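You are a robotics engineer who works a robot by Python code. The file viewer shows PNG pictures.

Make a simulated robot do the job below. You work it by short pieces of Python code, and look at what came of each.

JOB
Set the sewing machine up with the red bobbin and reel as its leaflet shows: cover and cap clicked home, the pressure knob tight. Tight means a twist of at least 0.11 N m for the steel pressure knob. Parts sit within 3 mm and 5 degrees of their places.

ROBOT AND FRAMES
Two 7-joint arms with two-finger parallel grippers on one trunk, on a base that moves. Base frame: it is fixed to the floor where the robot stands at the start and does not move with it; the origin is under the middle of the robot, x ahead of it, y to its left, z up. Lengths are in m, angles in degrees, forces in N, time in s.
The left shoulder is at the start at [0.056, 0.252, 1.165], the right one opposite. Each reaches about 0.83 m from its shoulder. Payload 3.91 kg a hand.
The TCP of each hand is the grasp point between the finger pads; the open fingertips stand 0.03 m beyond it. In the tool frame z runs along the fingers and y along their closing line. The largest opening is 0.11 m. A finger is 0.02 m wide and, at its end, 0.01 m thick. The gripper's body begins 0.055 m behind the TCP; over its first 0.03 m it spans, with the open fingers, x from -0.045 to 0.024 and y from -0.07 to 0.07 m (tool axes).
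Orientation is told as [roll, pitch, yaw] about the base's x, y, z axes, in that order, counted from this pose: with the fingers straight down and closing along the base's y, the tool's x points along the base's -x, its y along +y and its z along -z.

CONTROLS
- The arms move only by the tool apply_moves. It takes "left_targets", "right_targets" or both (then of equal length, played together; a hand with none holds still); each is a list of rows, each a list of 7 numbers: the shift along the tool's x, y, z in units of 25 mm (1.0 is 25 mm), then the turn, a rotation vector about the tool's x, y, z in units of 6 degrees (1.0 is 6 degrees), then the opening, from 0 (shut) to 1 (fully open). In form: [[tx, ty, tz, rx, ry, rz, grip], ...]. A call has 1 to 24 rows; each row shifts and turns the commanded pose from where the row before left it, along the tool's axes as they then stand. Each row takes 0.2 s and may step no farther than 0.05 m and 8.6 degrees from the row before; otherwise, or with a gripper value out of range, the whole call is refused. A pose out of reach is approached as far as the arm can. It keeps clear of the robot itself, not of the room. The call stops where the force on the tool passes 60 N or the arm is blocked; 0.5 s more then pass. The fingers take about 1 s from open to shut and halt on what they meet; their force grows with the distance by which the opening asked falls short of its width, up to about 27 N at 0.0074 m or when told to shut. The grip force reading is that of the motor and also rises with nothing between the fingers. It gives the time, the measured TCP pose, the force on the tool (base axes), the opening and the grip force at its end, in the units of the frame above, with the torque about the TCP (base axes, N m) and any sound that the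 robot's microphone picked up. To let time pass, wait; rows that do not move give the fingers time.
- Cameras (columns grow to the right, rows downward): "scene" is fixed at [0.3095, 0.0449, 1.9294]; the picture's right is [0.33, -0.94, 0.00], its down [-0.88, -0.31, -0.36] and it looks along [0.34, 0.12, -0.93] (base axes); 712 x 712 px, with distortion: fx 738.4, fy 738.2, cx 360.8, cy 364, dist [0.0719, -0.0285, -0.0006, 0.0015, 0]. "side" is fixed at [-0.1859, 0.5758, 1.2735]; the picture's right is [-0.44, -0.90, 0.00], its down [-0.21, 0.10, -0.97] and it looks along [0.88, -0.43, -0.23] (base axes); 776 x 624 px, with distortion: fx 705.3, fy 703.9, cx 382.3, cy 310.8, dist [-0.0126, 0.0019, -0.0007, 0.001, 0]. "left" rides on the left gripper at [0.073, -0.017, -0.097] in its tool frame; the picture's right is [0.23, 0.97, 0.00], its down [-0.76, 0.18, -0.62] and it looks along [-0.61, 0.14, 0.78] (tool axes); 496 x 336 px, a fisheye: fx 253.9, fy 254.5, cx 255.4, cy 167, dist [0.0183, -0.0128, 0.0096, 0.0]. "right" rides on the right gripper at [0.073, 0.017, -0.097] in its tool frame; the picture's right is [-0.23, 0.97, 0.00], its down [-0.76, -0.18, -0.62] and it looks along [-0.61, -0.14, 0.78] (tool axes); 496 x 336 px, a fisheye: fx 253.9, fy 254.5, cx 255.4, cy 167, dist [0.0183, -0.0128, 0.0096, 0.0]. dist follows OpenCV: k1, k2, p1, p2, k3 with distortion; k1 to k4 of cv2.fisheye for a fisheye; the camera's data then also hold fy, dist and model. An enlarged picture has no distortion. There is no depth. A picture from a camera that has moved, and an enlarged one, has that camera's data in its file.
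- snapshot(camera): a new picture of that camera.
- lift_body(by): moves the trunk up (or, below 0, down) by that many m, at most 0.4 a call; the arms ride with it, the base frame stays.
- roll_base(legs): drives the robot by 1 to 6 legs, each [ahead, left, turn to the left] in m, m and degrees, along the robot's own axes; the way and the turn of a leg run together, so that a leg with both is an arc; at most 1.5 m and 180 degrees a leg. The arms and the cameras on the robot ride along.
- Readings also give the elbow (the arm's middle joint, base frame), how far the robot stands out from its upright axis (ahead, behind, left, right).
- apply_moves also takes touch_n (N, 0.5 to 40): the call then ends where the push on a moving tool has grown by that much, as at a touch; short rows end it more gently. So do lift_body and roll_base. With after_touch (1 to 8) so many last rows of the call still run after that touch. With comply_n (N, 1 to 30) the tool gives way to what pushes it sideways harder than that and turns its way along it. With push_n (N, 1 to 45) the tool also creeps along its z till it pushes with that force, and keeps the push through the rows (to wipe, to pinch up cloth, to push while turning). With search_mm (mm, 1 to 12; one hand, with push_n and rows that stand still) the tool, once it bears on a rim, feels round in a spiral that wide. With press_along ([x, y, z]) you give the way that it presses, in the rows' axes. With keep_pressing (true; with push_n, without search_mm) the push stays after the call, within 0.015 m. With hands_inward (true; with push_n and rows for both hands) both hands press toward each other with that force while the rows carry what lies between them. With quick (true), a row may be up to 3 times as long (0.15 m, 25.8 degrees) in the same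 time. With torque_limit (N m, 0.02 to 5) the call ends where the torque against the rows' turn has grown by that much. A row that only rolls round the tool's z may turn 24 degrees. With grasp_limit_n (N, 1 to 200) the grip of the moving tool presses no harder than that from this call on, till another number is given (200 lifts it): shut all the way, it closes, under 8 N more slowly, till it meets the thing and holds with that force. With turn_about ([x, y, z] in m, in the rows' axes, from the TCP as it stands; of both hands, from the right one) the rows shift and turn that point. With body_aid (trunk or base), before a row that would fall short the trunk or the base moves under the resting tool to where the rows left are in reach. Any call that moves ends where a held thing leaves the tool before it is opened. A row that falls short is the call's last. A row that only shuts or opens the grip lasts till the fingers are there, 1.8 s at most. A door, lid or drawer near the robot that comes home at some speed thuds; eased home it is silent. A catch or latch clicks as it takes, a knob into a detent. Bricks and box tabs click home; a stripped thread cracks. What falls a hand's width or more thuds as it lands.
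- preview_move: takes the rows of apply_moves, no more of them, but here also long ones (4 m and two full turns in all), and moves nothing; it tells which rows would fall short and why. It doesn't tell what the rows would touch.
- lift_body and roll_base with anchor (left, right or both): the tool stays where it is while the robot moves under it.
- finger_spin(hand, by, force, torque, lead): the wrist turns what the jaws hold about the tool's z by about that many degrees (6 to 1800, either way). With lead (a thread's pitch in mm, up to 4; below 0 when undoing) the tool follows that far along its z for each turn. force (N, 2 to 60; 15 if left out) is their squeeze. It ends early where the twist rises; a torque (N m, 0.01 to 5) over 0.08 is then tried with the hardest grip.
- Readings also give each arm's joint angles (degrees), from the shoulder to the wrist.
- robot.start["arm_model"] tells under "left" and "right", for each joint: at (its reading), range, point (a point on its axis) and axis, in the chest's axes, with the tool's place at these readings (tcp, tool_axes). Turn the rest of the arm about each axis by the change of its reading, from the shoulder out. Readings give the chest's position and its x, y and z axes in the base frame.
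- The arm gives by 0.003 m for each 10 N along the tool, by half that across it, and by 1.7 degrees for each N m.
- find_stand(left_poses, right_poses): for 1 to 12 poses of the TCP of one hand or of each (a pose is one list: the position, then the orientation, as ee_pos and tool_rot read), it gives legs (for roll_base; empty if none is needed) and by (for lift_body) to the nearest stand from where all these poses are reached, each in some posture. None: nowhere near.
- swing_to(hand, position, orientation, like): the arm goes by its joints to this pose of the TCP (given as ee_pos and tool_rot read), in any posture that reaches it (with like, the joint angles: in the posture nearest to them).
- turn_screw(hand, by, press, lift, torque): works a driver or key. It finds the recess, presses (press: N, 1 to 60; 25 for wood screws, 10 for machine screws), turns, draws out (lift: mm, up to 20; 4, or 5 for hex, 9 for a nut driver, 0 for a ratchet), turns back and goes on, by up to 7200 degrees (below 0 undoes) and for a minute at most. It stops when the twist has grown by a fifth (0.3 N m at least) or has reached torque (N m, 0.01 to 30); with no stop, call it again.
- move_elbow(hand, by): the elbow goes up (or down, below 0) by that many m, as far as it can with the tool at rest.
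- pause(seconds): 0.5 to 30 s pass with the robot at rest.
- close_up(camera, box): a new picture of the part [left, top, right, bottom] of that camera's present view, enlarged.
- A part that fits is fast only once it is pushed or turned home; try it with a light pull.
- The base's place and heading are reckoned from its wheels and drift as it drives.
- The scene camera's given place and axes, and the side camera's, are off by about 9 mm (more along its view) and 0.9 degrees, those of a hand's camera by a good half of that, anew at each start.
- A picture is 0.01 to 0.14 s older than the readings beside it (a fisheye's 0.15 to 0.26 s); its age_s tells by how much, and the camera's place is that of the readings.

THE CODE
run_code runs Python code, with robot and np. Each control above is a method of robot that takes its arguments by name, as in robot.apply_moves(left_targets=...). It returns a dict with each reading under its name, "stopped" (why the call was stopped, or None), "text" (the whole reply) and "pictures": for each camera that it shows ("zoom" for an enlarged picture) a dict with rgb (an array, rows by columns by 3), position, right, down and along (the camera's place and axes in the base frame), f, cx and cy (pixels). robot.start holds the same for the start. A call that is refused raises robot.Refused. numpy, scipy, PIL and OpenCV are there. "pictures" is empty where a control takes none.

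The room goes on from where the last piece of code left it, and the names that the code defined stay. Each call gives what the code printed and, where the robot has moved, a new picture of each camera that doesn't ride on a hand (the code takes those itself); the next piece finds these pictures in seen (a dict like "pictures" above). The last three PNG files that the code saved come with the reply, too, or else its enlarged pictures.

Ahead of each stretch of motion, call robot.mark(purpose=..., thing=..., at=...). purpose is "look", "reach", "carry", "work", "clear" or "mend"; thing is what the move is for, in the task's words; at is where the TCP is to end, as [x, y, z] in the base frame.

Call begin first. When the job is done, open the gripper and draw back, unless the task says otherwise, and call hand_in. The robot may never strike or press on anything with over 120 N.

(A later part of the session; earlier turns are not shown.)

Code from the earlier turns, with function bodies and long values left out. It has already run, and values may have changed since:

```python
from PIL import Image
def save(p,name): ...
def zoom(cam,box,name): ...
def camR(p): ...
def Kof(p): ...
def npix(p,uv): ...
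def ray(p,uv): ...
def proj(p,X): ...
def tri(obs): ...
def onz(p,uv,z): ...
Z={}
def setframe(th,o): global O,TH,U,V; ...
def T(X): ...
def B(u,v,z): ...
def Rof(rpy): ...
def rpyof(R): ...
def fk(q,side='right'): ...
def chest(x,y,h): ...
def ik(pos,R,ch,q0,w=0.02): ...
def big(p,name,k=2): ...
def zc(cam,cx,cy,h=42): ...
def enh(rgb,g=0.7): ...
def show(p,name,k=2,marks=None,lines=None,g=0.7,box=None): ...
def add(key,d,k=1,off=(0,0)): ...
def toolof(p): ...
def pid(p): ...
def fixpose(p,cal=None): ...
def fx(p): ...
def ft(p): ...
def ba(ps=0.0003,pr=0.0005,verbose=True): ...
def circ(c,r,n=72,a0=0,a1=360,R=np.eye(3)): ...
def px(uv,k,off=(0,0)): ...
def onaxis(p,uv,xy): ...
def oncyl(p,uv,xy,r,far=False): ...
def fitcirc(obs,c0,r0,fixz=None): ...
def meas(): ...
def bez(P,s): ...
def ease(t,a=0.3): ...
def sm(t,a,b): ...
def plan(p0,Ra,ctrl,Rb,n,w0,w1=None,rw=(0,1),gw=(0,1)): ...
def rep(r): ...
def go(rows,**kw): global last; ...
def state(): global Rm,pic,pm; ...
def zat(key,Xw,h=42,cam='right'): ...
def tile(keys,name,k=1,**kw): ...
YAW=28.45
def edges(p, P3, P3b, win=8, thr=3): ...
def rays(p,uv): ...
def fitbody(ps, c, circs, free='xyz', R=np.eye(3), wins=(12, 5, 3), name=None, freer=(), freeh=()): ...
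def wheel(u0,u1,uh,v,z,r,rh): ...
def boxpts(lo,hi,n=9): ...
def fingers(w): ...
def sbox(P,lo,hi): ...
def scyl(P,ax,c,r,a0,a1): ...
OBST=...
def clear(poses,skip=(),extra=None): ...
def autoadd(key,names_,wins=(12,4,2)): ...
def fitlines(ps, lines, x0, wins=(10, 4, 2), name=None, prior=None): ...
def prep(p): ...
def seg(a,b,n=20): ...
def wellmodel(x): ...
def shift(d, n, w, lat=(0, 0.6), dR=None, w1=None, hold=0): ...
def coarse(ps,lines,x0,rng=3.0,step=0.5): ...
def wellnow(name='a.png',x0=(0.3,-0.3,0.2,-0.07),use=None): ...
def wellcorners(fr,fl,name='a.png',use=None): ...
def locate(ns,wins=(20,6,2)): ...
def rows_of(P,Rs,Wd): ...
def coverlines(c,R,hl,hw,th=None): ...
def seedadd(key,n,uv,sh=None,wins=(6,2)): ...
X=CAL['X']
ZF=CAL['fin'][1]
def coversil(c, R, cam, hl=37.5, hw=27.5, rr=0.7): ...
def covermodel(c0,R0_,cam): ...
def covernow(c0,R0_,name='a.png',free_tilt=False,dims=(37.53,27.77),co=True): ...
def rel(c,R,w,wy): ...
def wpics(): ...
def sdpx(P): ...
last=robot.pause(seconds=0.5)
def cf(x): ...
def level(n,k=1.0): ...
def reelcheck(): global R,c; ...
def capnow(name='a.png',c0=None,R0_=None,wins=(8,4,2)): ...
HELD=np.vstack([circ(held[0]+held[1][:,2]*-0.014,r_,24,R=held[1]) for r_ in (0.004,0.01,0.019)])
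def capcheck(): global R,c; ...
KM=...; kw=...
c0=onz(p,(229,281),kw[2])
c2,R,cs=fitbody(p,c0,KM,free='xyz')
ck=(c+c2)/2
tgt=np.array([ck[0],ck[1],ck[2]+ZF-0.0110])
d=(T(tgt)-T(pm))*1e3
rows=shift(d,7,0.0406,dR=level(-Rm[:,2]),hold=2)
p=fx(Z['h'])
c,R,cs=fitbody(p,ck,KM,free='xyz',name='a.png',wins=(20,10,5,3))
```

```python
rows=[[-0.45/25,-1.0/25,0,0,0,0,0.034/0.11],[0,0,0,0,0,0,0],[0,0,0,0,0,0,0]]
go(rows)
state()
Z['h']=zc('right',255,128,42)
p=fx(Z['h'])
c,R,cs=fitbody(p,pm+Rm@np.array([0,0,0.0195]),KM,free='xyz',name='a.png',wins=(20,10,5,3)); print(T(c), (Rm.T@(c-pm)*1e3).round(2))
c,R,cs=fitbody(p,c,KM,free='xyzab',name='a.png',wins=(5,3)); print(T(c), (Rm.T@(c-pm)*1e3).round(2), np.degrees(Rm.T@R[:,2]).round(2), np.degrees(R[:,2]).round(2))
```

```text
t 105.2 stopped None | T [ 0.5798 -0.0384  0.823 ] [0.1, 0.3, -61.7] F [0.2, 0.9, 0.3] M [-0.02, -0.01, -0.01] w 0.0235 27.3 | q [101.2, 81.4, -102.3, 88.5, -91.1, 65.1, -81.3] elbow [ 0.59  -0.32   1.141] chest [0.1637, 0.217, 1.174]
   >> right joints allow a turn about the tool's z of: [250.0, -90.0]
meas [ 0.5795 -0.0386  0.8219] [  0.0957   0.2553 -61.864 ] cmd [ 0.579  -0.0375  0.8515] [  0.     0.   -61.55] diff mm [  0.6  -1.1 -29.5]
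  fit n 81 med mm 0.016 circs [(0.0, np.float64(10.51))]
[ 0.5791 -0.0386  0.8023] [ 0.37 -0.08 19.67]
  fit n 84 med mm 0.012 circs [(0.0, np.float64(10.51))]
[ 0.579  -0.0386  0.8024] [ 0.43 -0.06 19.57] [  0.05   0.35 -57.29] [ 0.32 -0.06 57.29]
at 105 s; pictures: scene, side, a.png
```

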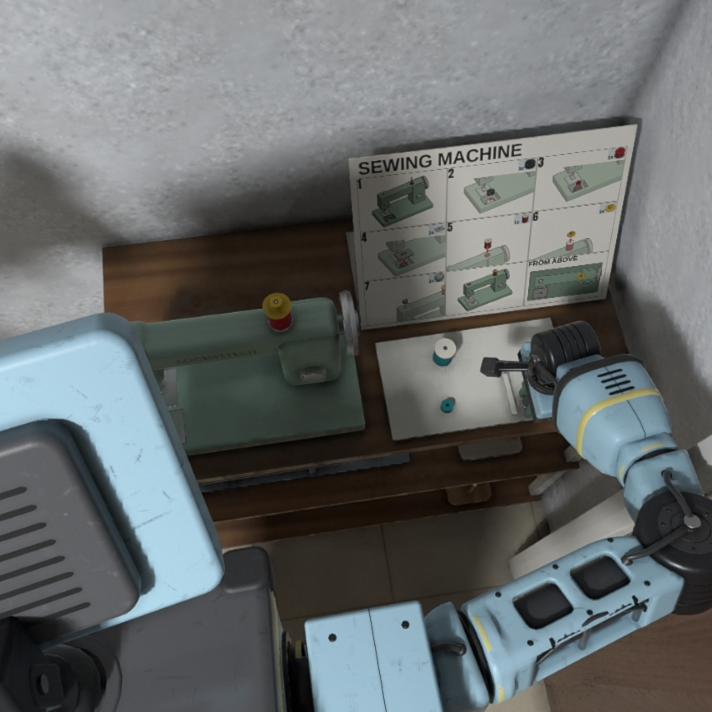

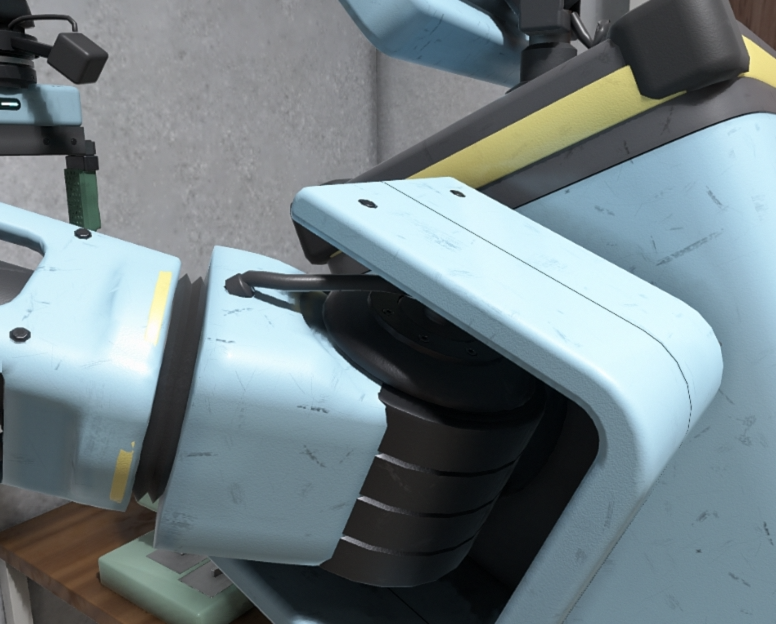

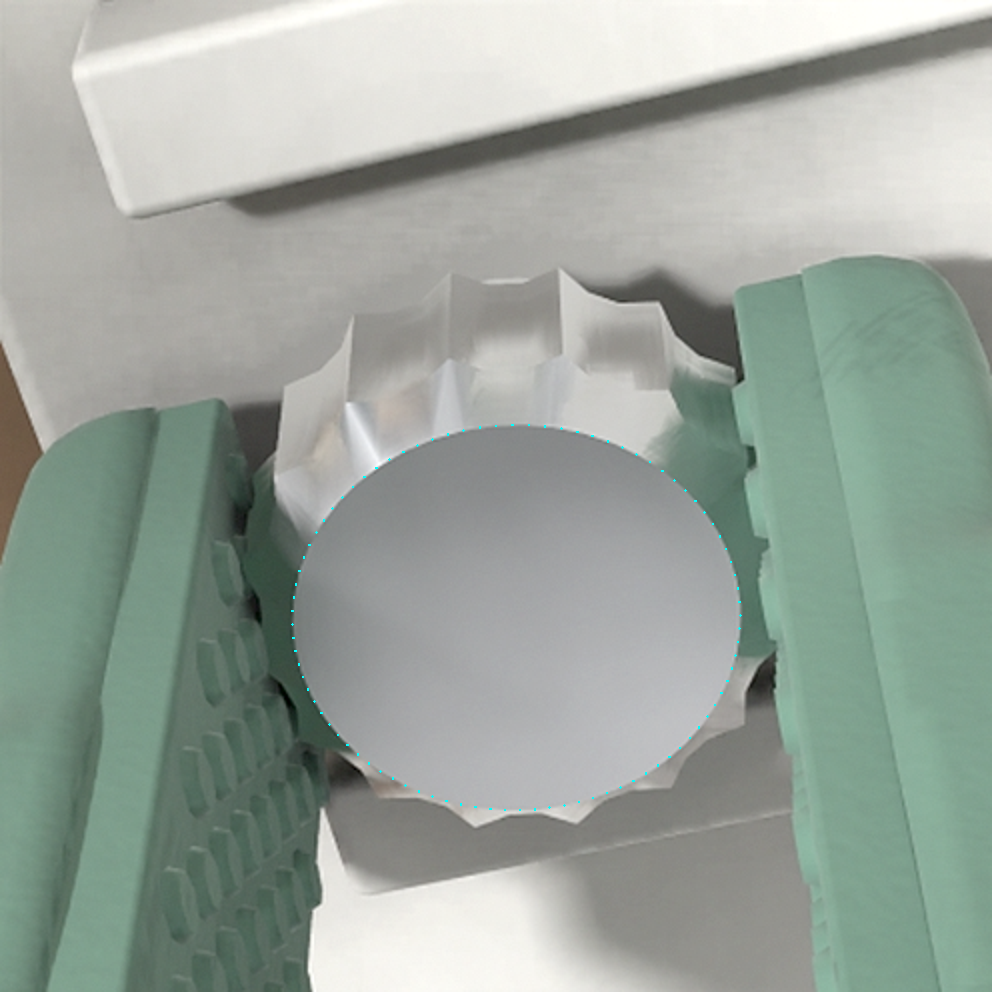

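```python
held=(Rm.T@(c-pm),Rm.T@R)
print(last.keys())
print(HELD if 'HELD' in globals() else None); print(OBST)
zat('l_stud2',X['stud'],h=30,cam='left'); print('left cam',T(Z['l_stud2']['position']))
tile_imgs=[show(Z[k],None,k=1) for k in ['r1_stud','l_stud2','sd_top','sc_mach']]
W_=sum(i.size[0] for i in tile_imgs[:2]); 
im=Image.new('RGB',(1500,1300))
im.paste(tile_imgs[0],(0,0)); im.paste(tile_imgs[1],(750,0)); im.paste(tile_imgs[2],(0,520)); im.paste(tile_imgs[3],(780,520)); im.save('a.png')
pl=robot.snapshot(camera='left')['pictures']['left']; show(pl,'b.png',k=2)
print(last['text'])
```

```text
dict_keys(['stopped', 'text', 'time_s', 'left_ee_pos', 'left_tool_rot', 'left_force', 'left_mean force', 'left_ft_torque', 'left_grip_width', 'left_gripper_force', 'left_joint angles', 'left_elbow', 'right_ee_pos', 'right_tool_rot', 'right_force', 'right_mean force', 'right_ft_torque', 'right_grip_width', 'right_gripper_force', 'right_joint angles', 'right_elbow', "right joints allow a turn about the tool's z of", 'trunk travel left (down, up)', 'robot x, y, heading', 'stands out', 'chest position', 'chest axes', 'pictures'])
[[-0.0053 -0.0014  0.0352]
 [-0.0055 -0.0004  0.0352]
 [-0.0055  0.0007  0.0352]
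 [-0.0051  0.0017  0.0352]
 [-0.0046  0.0026  0.0352]
 [-0.0038  0.0033  0.0352]
 [-0.0029  0.0038  0.0351]
 [-0.0019  0.004   0.0351]
 [-0.0008  0.004   0.0351]
 [ 0.0002  0.0036  0.0351]
 [ 0.001   0.0031  0.0351]
 [ 0.0018  0.0023  0.0351]
 [ 0.0022  0.0014  0.0351]
 [ 0.0025  0.0004  0.0351]
 [ 0.0024 -0.0007  0.0351]
 [ 0.0021 -0.0017  0.0351]
 [ 0.0016 -0.0025  0.0351]
 [ 0.0008 -0.0033  0.0351]
 [-0.0001 -0.0037  0.0351]
 [-0.0011 -0.004   0.0352]
 [-0.0022 -0.0039  0.0352]
 [-0.0032 -0.0036  0.0352]
 [-0.0041 -0.0031  0.0352]
 [-0.0048 -0.0023  0.0352]
 [-0.0109 -0.0035  0.0353]
 [-0.0115 -0.0009  0.0352]
 [-0.0114  0.0017  0.0352]
 [-0.0106  0.0042  0.0352]
 [-0.0092  0.0064  0.0352]
 [-0.0073  0.0082  0.0352]
 [-0.005   0.0094  0.0351]
 [-0.0024  0.01    0.0351]
 [ 0.0002  0.0099  0.0351]
 [ 0.0027  0.0091  0.0351]
 [ 0.0049  0.0077  0.035 ]
 [ 0.0066  0.0058  0.035 ]
 [ 0.0079  0.0035  0.035 ]
 [ 0.0084  0.0009  0.035 ]
 [ 0.0083 -0.0017  0.035 ]
 [ 0.0076 -0.0042  0.0351]
 [ 0.0062 -0.0064  0.0351]
 [ 0.0043 -0.0082  0.0351]
 [ 0.002  -0.0094  0.0351]
 [-0.0006 -0.0099  0.0352]
 [-0.0032 -0.0099  0.0352]
 [-0.0057 -0.0091  0.0352]
 [-0.0079 -0.0077  0.0352]
 [-0.0097 -0.0058  0.0352]
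 [-0.0193 -0.0066  0.0353]
 [-0.0204 -0.0018  0.0353]
 [-0.0202  0.0032  0.0353]
 [-0.0188  0.0079  0.0353]
 [-0.0161  0.0121  0.0352]
 [-0.0125  0.0155  0.0352]
 [-0.0081  0.0178  0.0351]
 [-0.0033  0.0189  0.0351]
 [ 0.0017  0.0187  0.035 ]
 [ 0.0064  0.0173  0.035 ]
 [ 0.0106  0.0146  0.035 ]
 [ 0.014   0.011   0.0349]
 [ 0.0163  0.0066  0.0349]
 [ 0.0174  0.0018  0.0349]
 [ 0.0172 -0.0032  0.035 ]
 [ 0.0158 -0.0079  0.035 ]
 [ 0.0131 -0.0121  0.035 ]
 [ 0.0095 -0.0155  0.0351]
 [ 0.0051 -0.0178  0.0351]
 [ 0.0003 -0.0189  0.0352]
 [-0.0047 -0.0187  0.0352]
 [-0.0094 -0.0173  0.0353]
 [-0.0136 -0.0146  0.0353]
 [-0.017  -0.011   0.0353]]
{'wheel': <function <lambda> at 0x7f0aba37ec00>, 'hub': <function <lambda> at 0x7f0aba37f420>, 'pillar': <function <lambda> at 0x7f0aba37f2e0>, 'pdial': <function <lambda> at 0x7f0aba37ef20>, 'arm': <function <lambda> at 0x7f0aba37ed40>, 'head': <function <lambda> at 0x7f0aba37eca0>, 'dial': <function <lambda> at 0x7f0aba37efc0>, 'teal': <function <lambda> at 0x7f0aba37f240>, 'pin': <function <lambda> at 0x7f0aba37ee80>, 'leaf': <function <lambda> at 0x7f0aba37f4c0>, 'reel': <function <lambda> at 0x7f0aba37eac0>}
left cam [-0.2003 -0.1337  1.3176]
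time_s: 105.2
left_ee_pos: [0.3692, 0.5946, 1.22]
left_tool_rot: [-0.1, 0.0, 29.3]
left_force: [0.4, 0.4, -0.1]
left_mean force: [-0.08, -0.22, -0.17]
left_ft_torque: [-0.02, 0.01, -0.01]
left_grip_width: 0.1098
left_gripper_force: 0.1
left_joint angles: [137.7, 47.3, -75.5, 108.3, 117.6, -113.8, 69.2]
left_elbow: [0.1407, 0.7512, 1.2738]
right_ee_pos: [0.7684, -0.0962, 0.823]
right_tool_rot: [0.1, 0.3, -61.7]
right_force: [0.2, 0.9, 0.3]
right_mean force: [-0.17, -0.43, 0.05]
right_ft_torque: [-0.02, -0.01, -0.01]
right_grip_width: 0.0235
right_gripper_force: 27.3
right_joint angles: [101.2, 81.4, -102.3, 88.5, -91.1, 65.1, -81.3]
right_elbow: [0.5254, -0.2391, 1.141]
right joints allow a turn about the tool's z of: [250.0, -90.0]
trunk travel left (down, up): [-0.427, 0.087]
robot x, y, heading: [0.13, 0.1989, 29.3]
stands out: [0.468, 0.28, 0.549, 0.643]
chest position: [0.1637, 0.217, 1.174]
chest axes: [[0.7976, 0.4482, -0.4037], [-0.4899, 0.8718, 0.0], [0.3519, 0.1977, 0.9149]]
at 105 s; pictures: a.png, b.png
```

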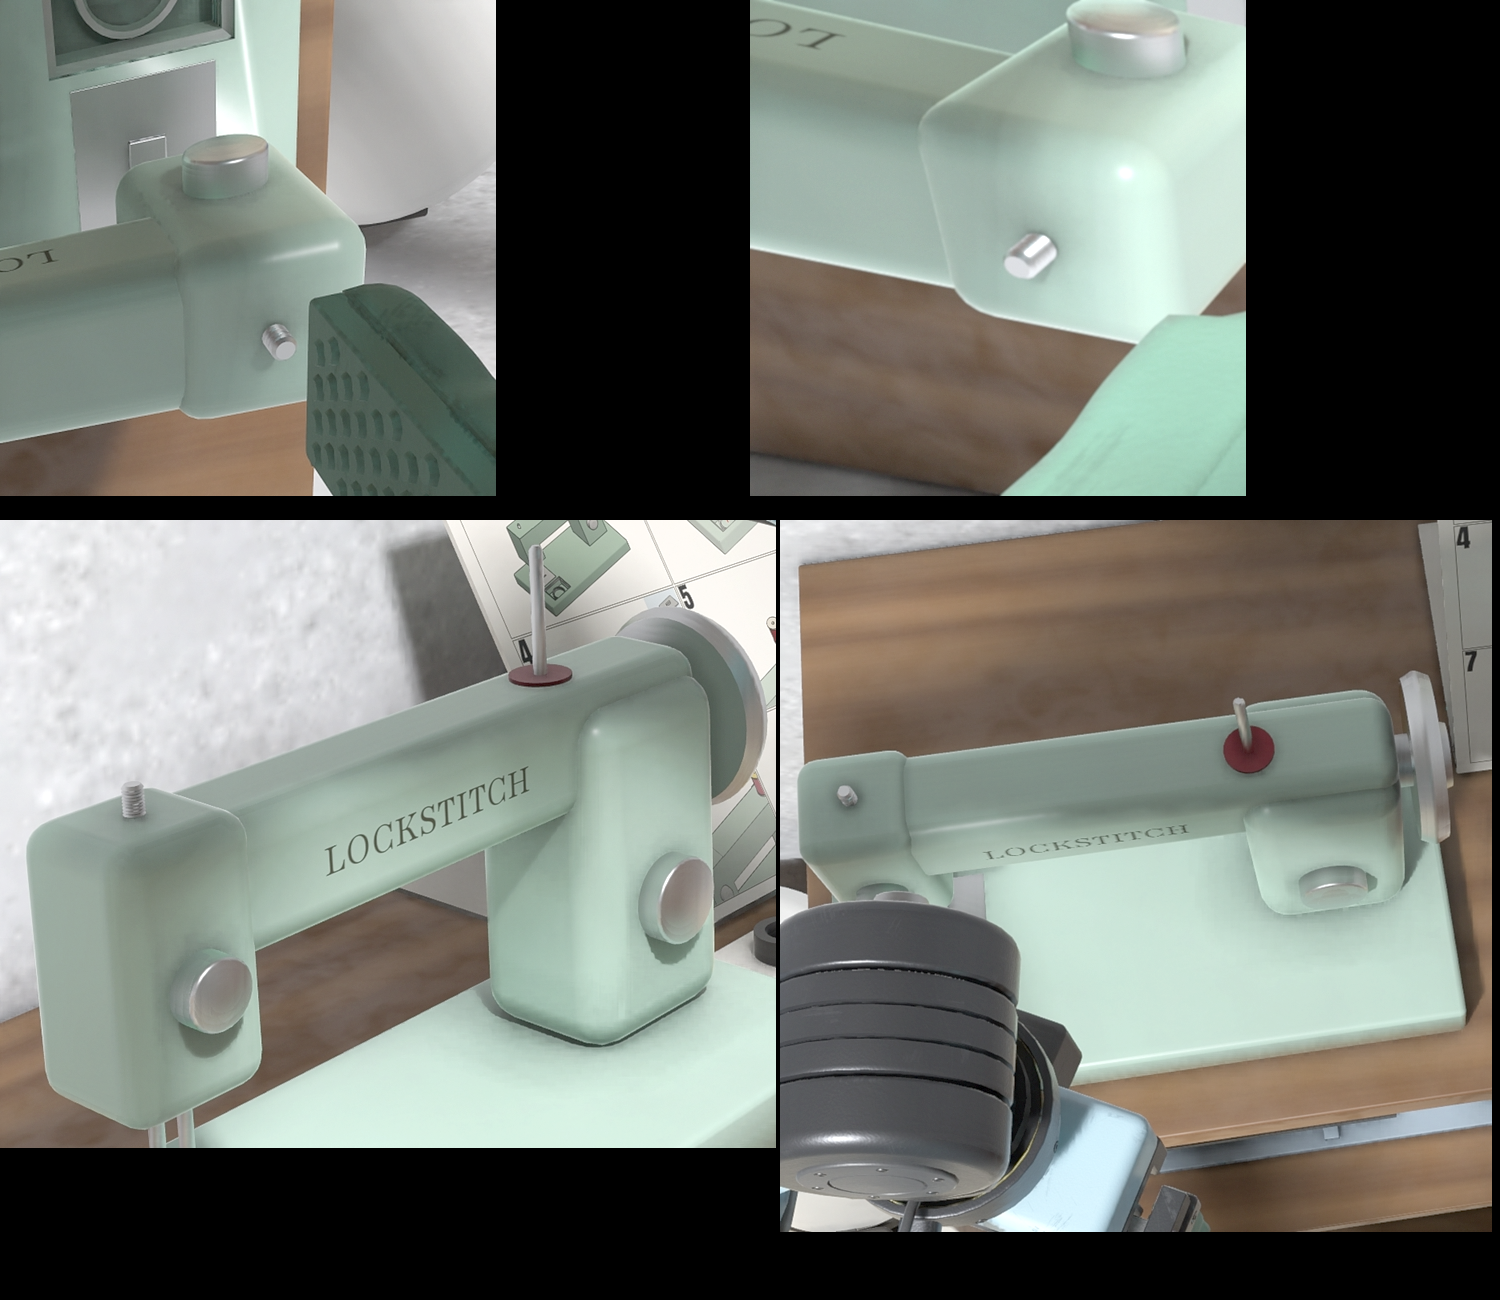

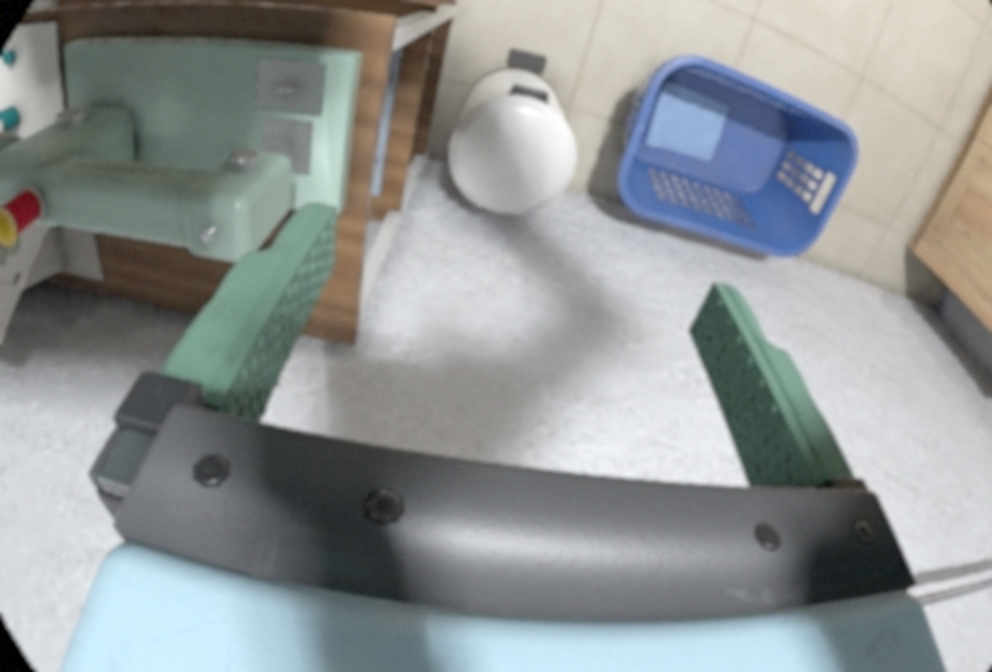

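```python
kz=held[0][2]
HELD=np.vstack([circ(np.array([held[0][0],held[0][1],kz+dz]),r,24,0,360) for dz,r in [(0.017,0.003),(0.017,0.0092),(0.011,0.0131),(0.002,0.0131)]])
st=T(X['stud']); print(st)
Rs_=Rof([0,0,YAW])
pe=X['stud']+np.array([0,0,kz+0.017+0.034])
t0=T(pm)
ctrl=[B(t0[0],t0[1],0.95),B(t0[0],t0[1],1.08),B(0.33,-0.07,1.125),B(0.08,-0.02,1.13),B(st[0],st[1],1.12),pe]
PL=plan(pm,Rm,ctrl,Rs_,22,0.0,rw=(0.15,0.85))
rows=rows_of(*PL)
print(np.abs(np.array(rows))[:,:6].max(0), np.linalg.norm(np.array(rows)[:,:3],axis=1).max()*25, np.linalg.norm(np.array(rows)[:,3:6],axis=1).max()*6)
PP=plan(pm,Rm,ctrl,Rs_,120,0.0235,rw=(0.15,0.85))
print(clear(list(zip(*PP)),extra=HELD))
print(T(PL[0]).round(3))
print(robot.preview_move(right_targets=rows)['text'])
```

```text
[-0.0048  0.0759  0.9974]
[1.6477 2.0194 1.5855 0.004  0.0018 1.3032] 50.93630856917265 7.819438939801888
[('held', 'head', 43.4), ('held', 'arm', 44.4), ('fing', 'head', 49.7), ('fing', 'arm', 50.7), ('fing', 'reel', 71.2)]
[[ 0.58  -0.039  0.822]
 [ 0.58  -0.039  0.826]
 [ 0.58  -0.039  0.837]
 [ 0.579 -0.039  0.857]
 [ 0.577 -0.039  0.884]
 [ 0.571 -0.039  0.918]
 [ 0.555 -0.04   0.957]
 [ 0.526 -0.042  0.997]
 [ 0.487 -0.042  1.029]
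 [ 0.442 -0.041  1.054]
 [ 0.395 -0.039  1.073]
 [ 0.346 -0.034  1.087]
 [ 0.297 -0.028  1.098]
 [ 0.247 -0.02   1.106]
 [ 0.198 -0.01   1.111]
 [ 0.149  0.003  1.114]
 [ 0.101  0.018  1.113]
 [ 0.062  0.034  1.11 ]
 [ 0.032  0.05   1.103]
 [ 0.01   0.063  1.094]
 [-0.001  0.073  1.082]
 [-0.005  0.076  1.072]
 [-0.005  0.076  1.068]]
every row is in reach
at 105 s; pictures: scene, side
```

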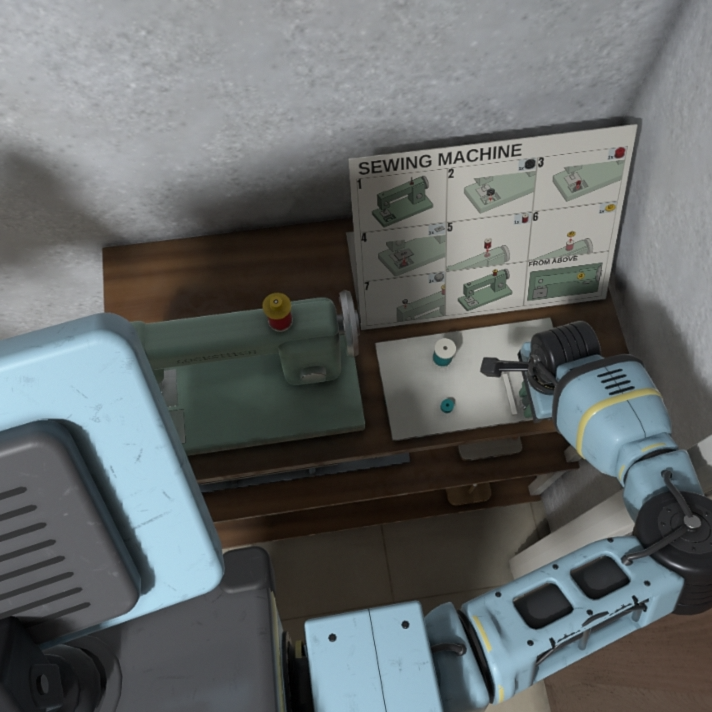

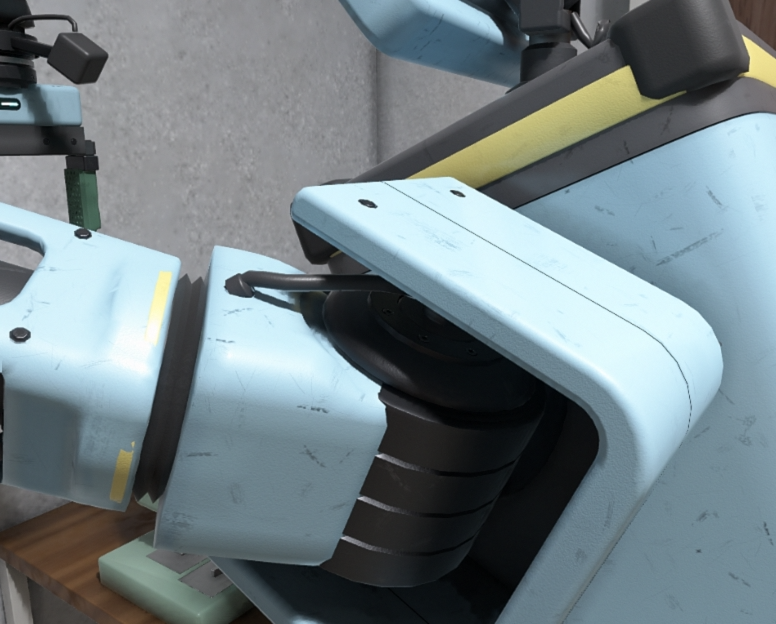

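```python
ctrl=[B(t0[0],t0[1],0.94),B(t0[0]-0.02,t0[1],1.06),B(0.33,-0.07,1.115),B(0.08,-0.02,1.12),B(st[0],st[1],1.11),pe]
PP=plan(pm,Rm,ctrl,Rs_,120,0.0235,rw=(0.15,0.85)); print(clear(list(zip(*PP)),extra=HELD))
PL=plan(pm,Rm,ctrl,Rs_,23,0.0,rw=(0.15,0.85))
rows=rows_of(*PL)+[[0]*7]
assert np.linalg.norm(np.array(rows)[:,:3],axis=1).max()*25<50
seat=X['stud']+np.array([0,0,kz+0.017])
robot.mark(purpose='carry',thing='pressure knob',at=[float(x) for x in seat])
go(rows); CMD=(pe,Rs_)
state()
Z['h']=zc('right',255,128,42)
zat('s1',X['stud'],h=42)
zat('ls1',X['stud'],h=42,cam='left')
p=fx(Z['s1'])
show(p,'a.png',k=2,lines=[proj(p,circ(X['stud'],0.003,40,0,360))]); show(Z['ls1'],'b.png',k=2); show(pic,'c.png',k=2)
```

```text
[('held', 'head', 43.4), ('held', 'arm', 44.4), ('fing', 'head', 49.7), ('fing', 'arm', 50.7), ('fing', 'reel', 64.9)]
t 110.1 stopped None | T [-0.0026  0.0756  1.0677] [0.1, 0.1, 28.7] F [0.7, -0.7, -0.5] M [0.01, -0.01, 0.01] w 0.0235 27.2 | q [122.0, 5.7, -85.9, 71.8, -83.7, 97.3, -112.5] elbow [ 0.266 -0.069  1.217] chest [0.1637, 0.2171, 1.1743]
   >> right joints allow a turn about the tool's z of: [290.0, -60.0]
meas [-0.0032  0.073   1.0683] [-0.1058  0.063  28.6655] cmd [-0.0048  0.0759  1.0679] [ 0.    0.   28.45] diff mm [ 1.5 -2.9  0.3]
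at 110 s; pictures: scene, side, a.png, b.png, c.png
```

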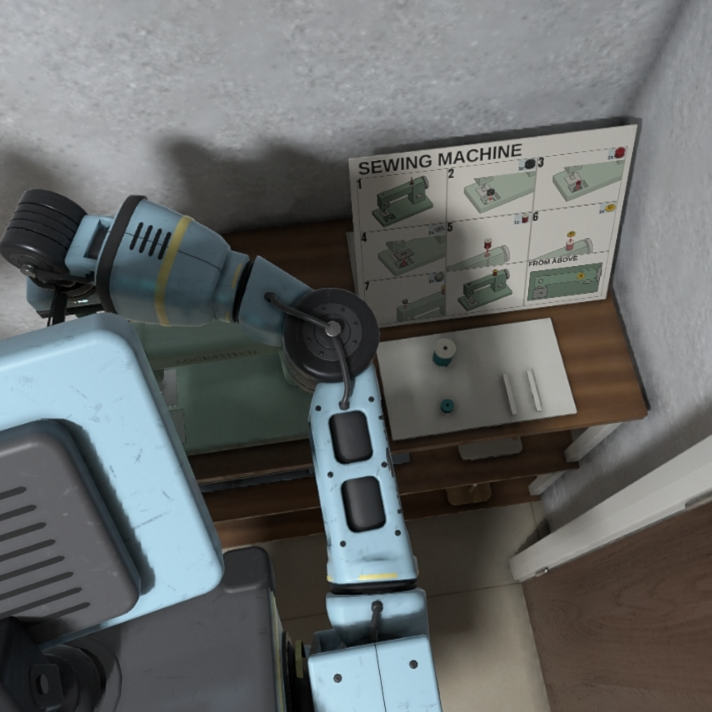

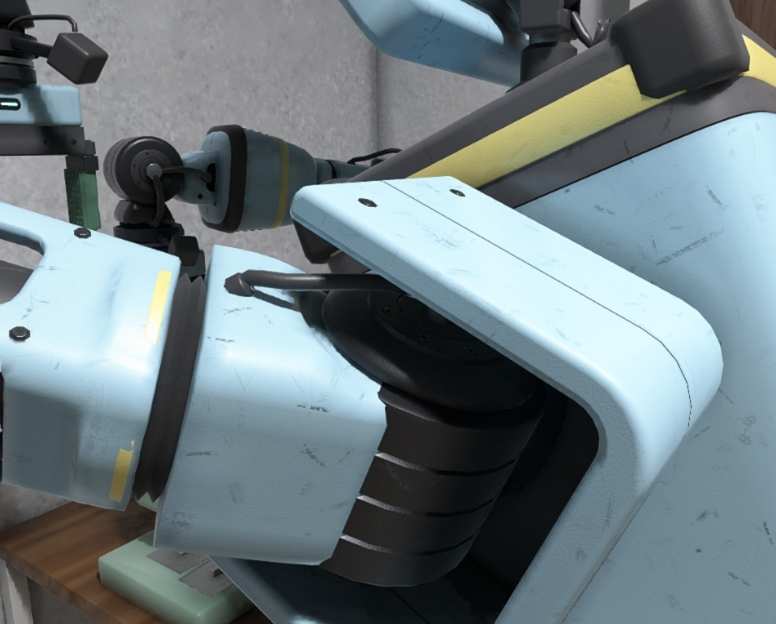

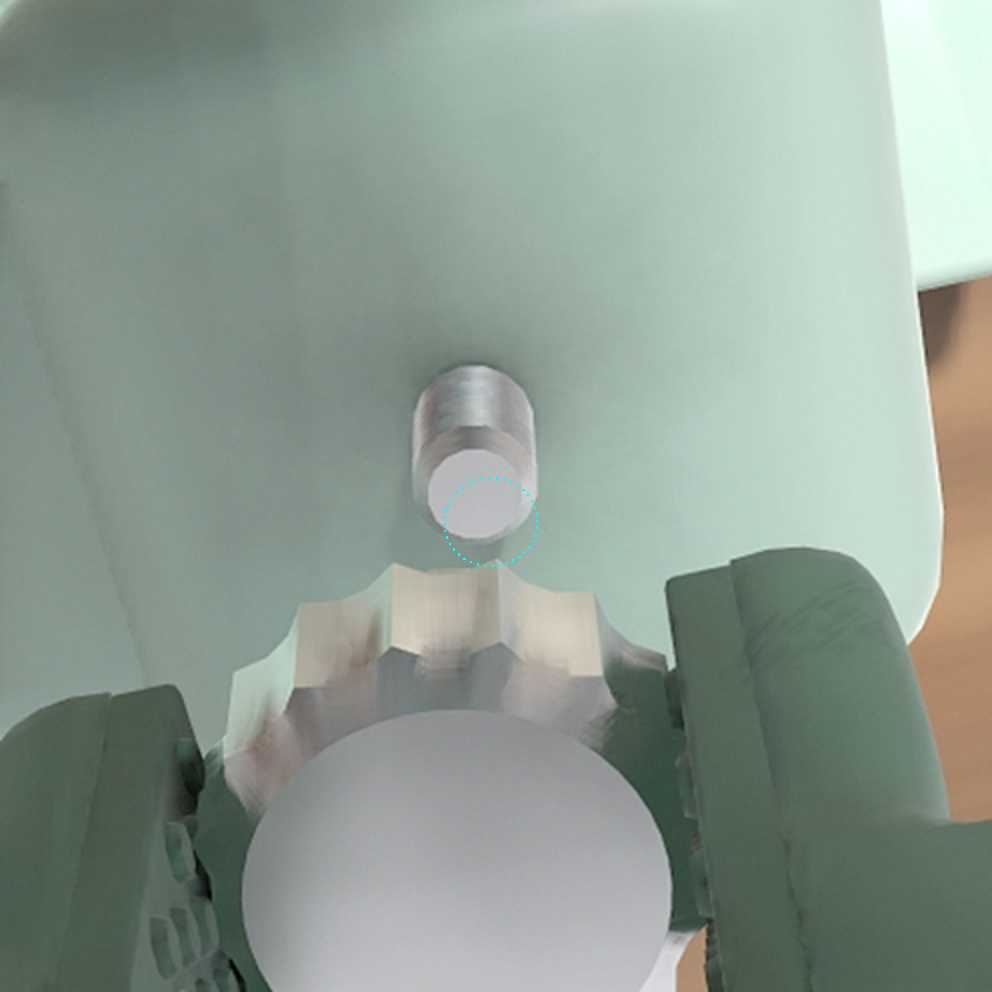

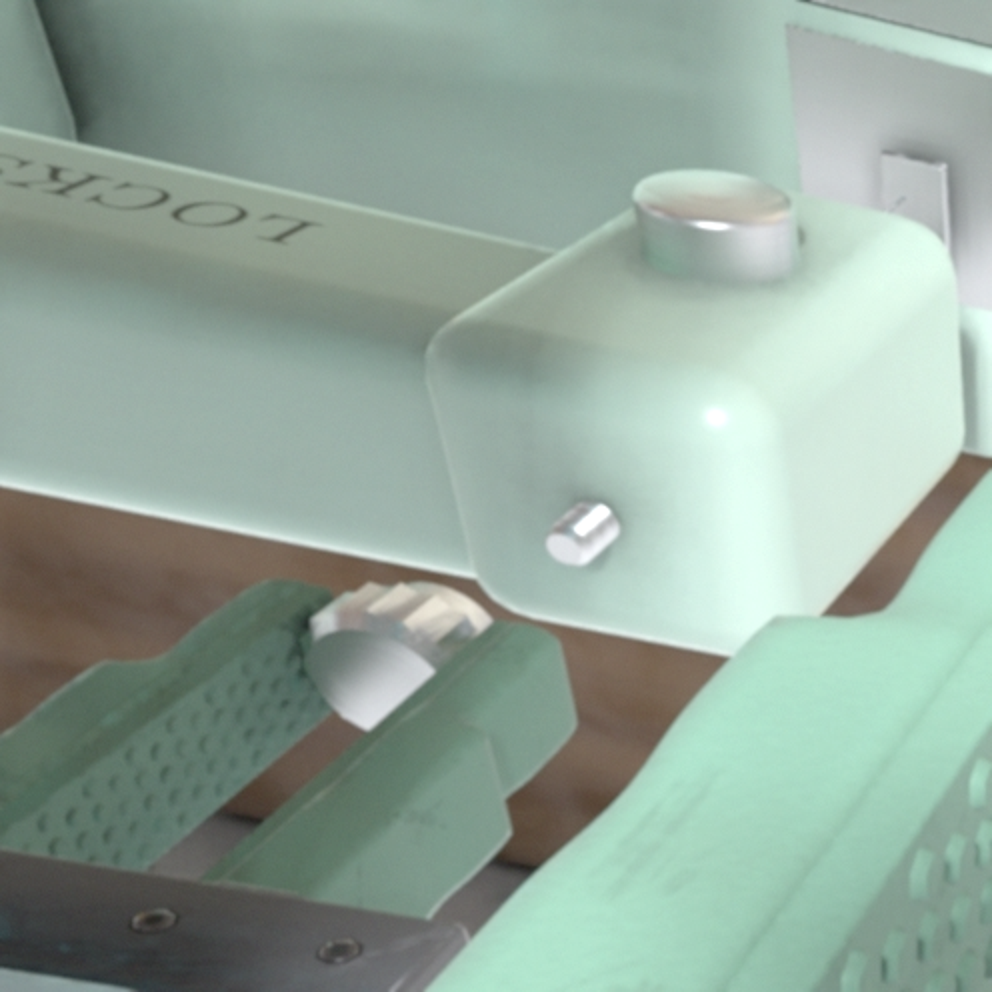

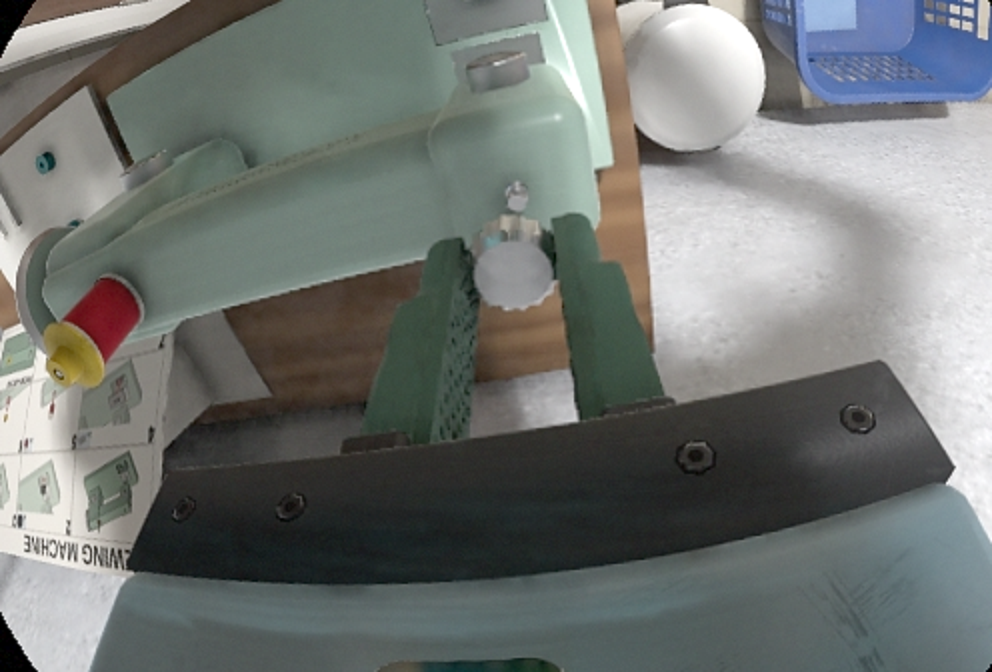

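```python
state()
Z['h']=zc('right',255,128,42)
zat('s2',X['stud'],h=42)
ph=fx(Z['h'])
c,R,cs=fitbody(ph,pm+Rm@held[0],KM,free='xyzab',wins=(8,5,3)); print('knob',T(c), (Rm.T@(c-pm)*1e3).round(2), np.degrees(Rm.T@R[:,2]).round(2), np.degrees(R[:,2]).round(2))
c,_,cs=fitbody(ph,pm+Rm@held[0],KM,free='xyz',wins=(8,5,3)); print('knob',T(c), (Rm.T@(c-pm)*1e3).round(2))
for key in ['s1','s2']:
    p=fx(Z[key])
    s0=onz(p,(237,247),X['stud'][2])
    s,_,cs=fitbody(p,s0,[(0,0.003,0,360)],free='xy',freer=(0,),wins=(5,3,2)); print(key,T(s),(Rm.T@(s-pm)*1e3).round(2), (T(s)-T(c))*1e3)
    s3,_,cs=fitbody(p,s0,[(0,0.003,0,360)],free='xyz',wins=(5,3,2)); print(key,T(s3),(Rm.T@(s3-pm)*1e3).round(2), (T(s3)-T(c))*1e3)
show(p,'a.png',k=6,box=(160,160,320,320),lines=[proj(p,circ(s,0.003,40,0,360)),proj(p,circ(s-np.array([0,0,0.001]),0.004,40,0,360)),proj(p,circ(s-np.array([0,0,0.012]),0.004,40,0,360))])
zat('ls1',X['stud']+np.array([0,0,0.025]),h=42,cam='left')
pl=fx(Z['ls1'])
show(pl,'b.png',k=2,lines=[proj(pl,circ(s,0.003,20,0,360)),proj(pl,circ(c,0.0105,40,0,360))])
```

```text
meas [-0.0032  0.073   1.0683] [-0.1058  0.063  28.6655] cmd [-0.0048  0.0759  1.0679] [ 0.    0.   28.45] diff mm [ 1.5 -2.9  0.3]
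  fit n 72 med mm 0.013 circs [(0.0, np.float64(10.51))]
knob [-0.0031  0.0725  1.0486] [ 0.41 -0.08 19.61] [  0.32   0.38 -57.29] [-0.46  0.3  57.29]
  fit n 74 med mm 0.016 circs [(0.0, np.float64(10.51))]
knob [-0.0031  0.0724  1.0488] [ 0.51 -0.06 19.48]
  fit n 82 med mm 0.009 circs [(0.0, np.float64(3.0))]
s1 [-0.0042  0.0738  0.9974] [-0.89  1.04 70.89] [ -1.0129   1.3329 -51.415 ]
  fit n 82 med mm 0.007 circs [(0.0, 3.0)]
s1 [-0.0042  0.0737  0.9974] [-0.85  1.05 70.81] [ -1.0212   1.2983 -51.3329]
  fit n 82 med mm 0.003 circs [(0.0, np.float64(3.0))]
s2 [-0.0042  0.0738  0.9974] [-0.89  1.04 70.89] [ -1.0147   1.3322 -51.415 ]
  fit n 82 med mm 0.003 circs [(0.0, 3.0)]
s2 [-0.0042  0.0738  0.9974] [-0.87  1.04 70.86] [ -1.0178   1.3179 -51.3812]
at 110 s; pictures: a.png, b.png
```

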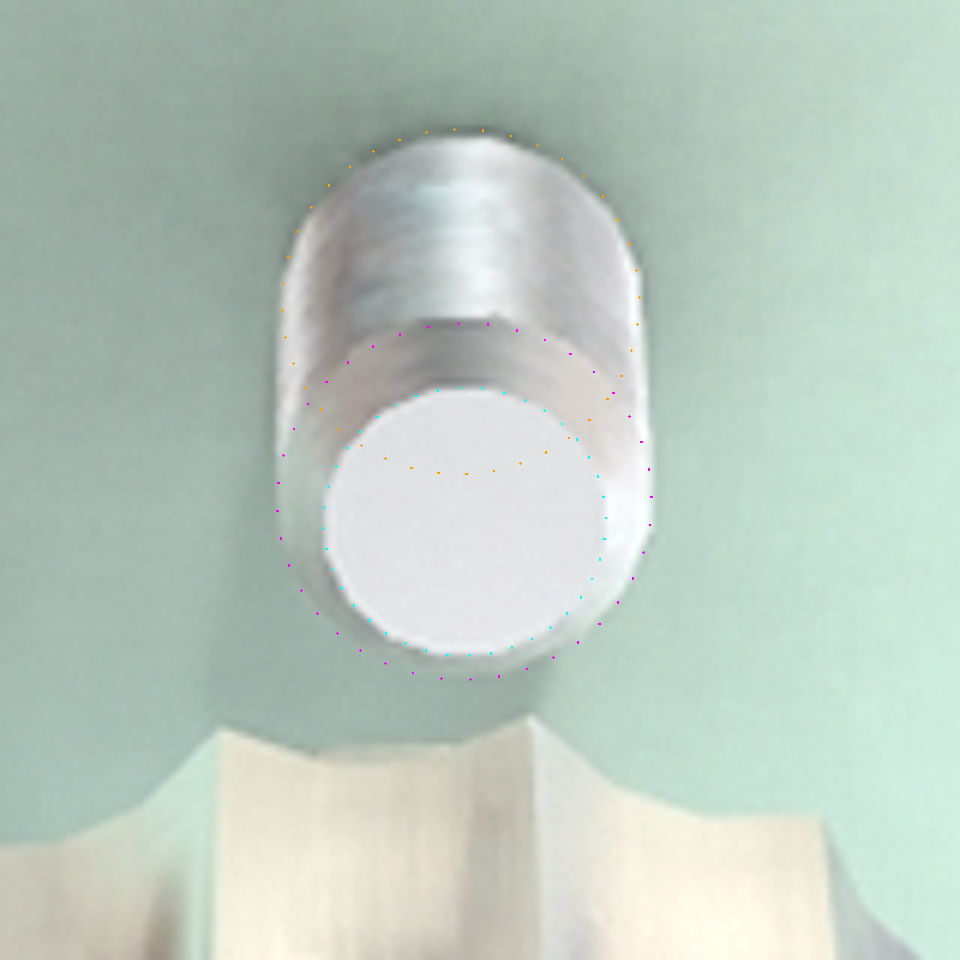

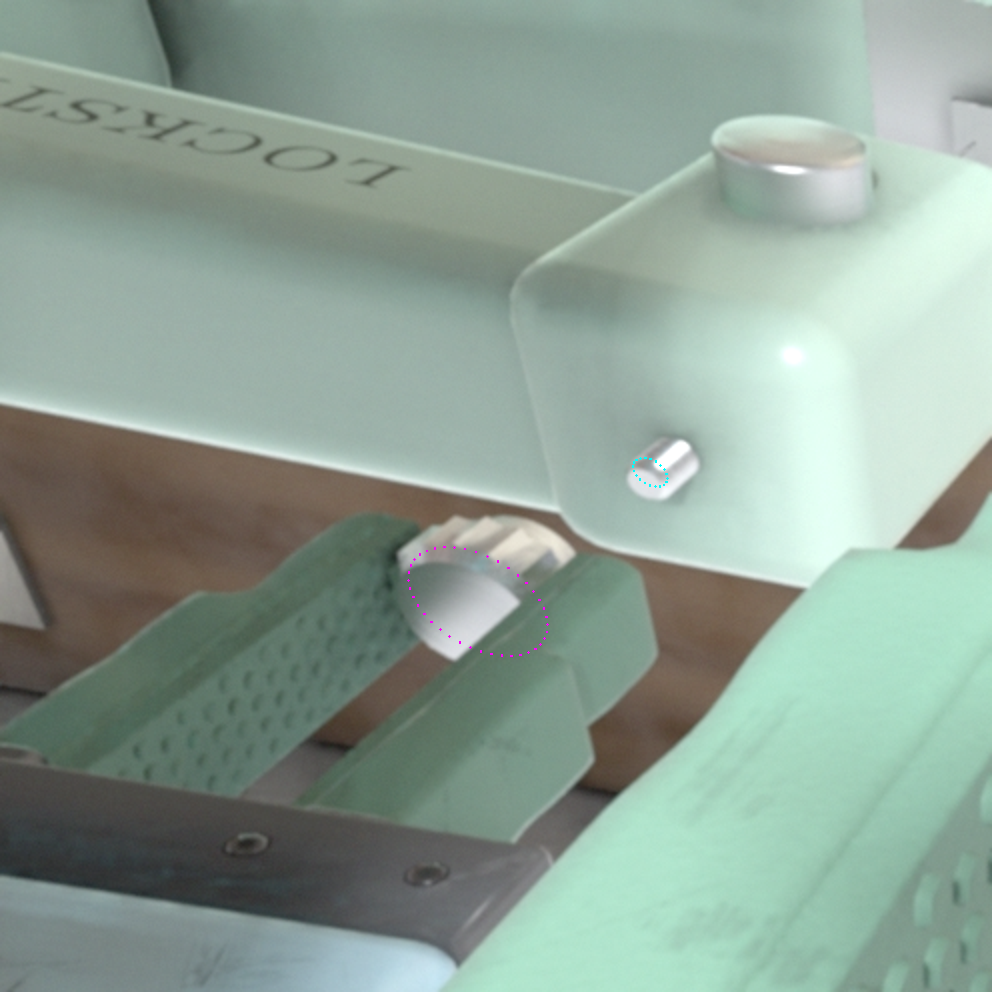

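```python
import cv2
S0=s.copy(); C0=c.copy(); P0=(pm.copy(),Rm.copy())
def tiles():
    out=[]
    for cy in [42,110,178]:
        for cx in [42,110,180,250,320,390,454]:
            out.append(fx(zc('right',cx,cy,42)))
    return out
TL0=tiles(); Z['ls0']=Z['ls1']
d=(T(s)-T(c))*1e3
rows=shift((d[0]*0.7,d[1]*0.7,-31.0),8,0.0,hold=2)
go(rows); state()
TL1=tiles()
Z['h']=zc('right',255,128,42)
zat('ls1',X['stud']+np.array([0,0,0.025]),h=42,cam='left')
show(Z['h'],'a.png',k=2); show(Z['ls1'],'b.png',k=2); show(pic,'c.png',k=2)
```

```text
t 112.2 stopped None | T [-0.0062  0.0762  1.0368] [0.1, 0.0, 28.6] F [-0.4, 0.7, -0.7] M [0.0, -0.01, -0.02] w 0.0235 27.0 | q [119.4, 5.7, -87.4, 72.6, -85.6, 94.8, -112.1] elbow [ 0.267 -0.065  1.198] chest [0.1636, 0.217, 1.1744]
   >> right joints allow a turn about the tool's z of: [300.0, -60.0]
meas [-0.0053  0.0759  1.0367] [-0.067   0.1641 28.6964] cmd [-0.0048  0.0759  1.0679] [ 0.    0.   28.45] diff mm [ -0.5   0.  -31.2]
at 112 s; pictures: scene, side, a.png, b.png, c.png
```

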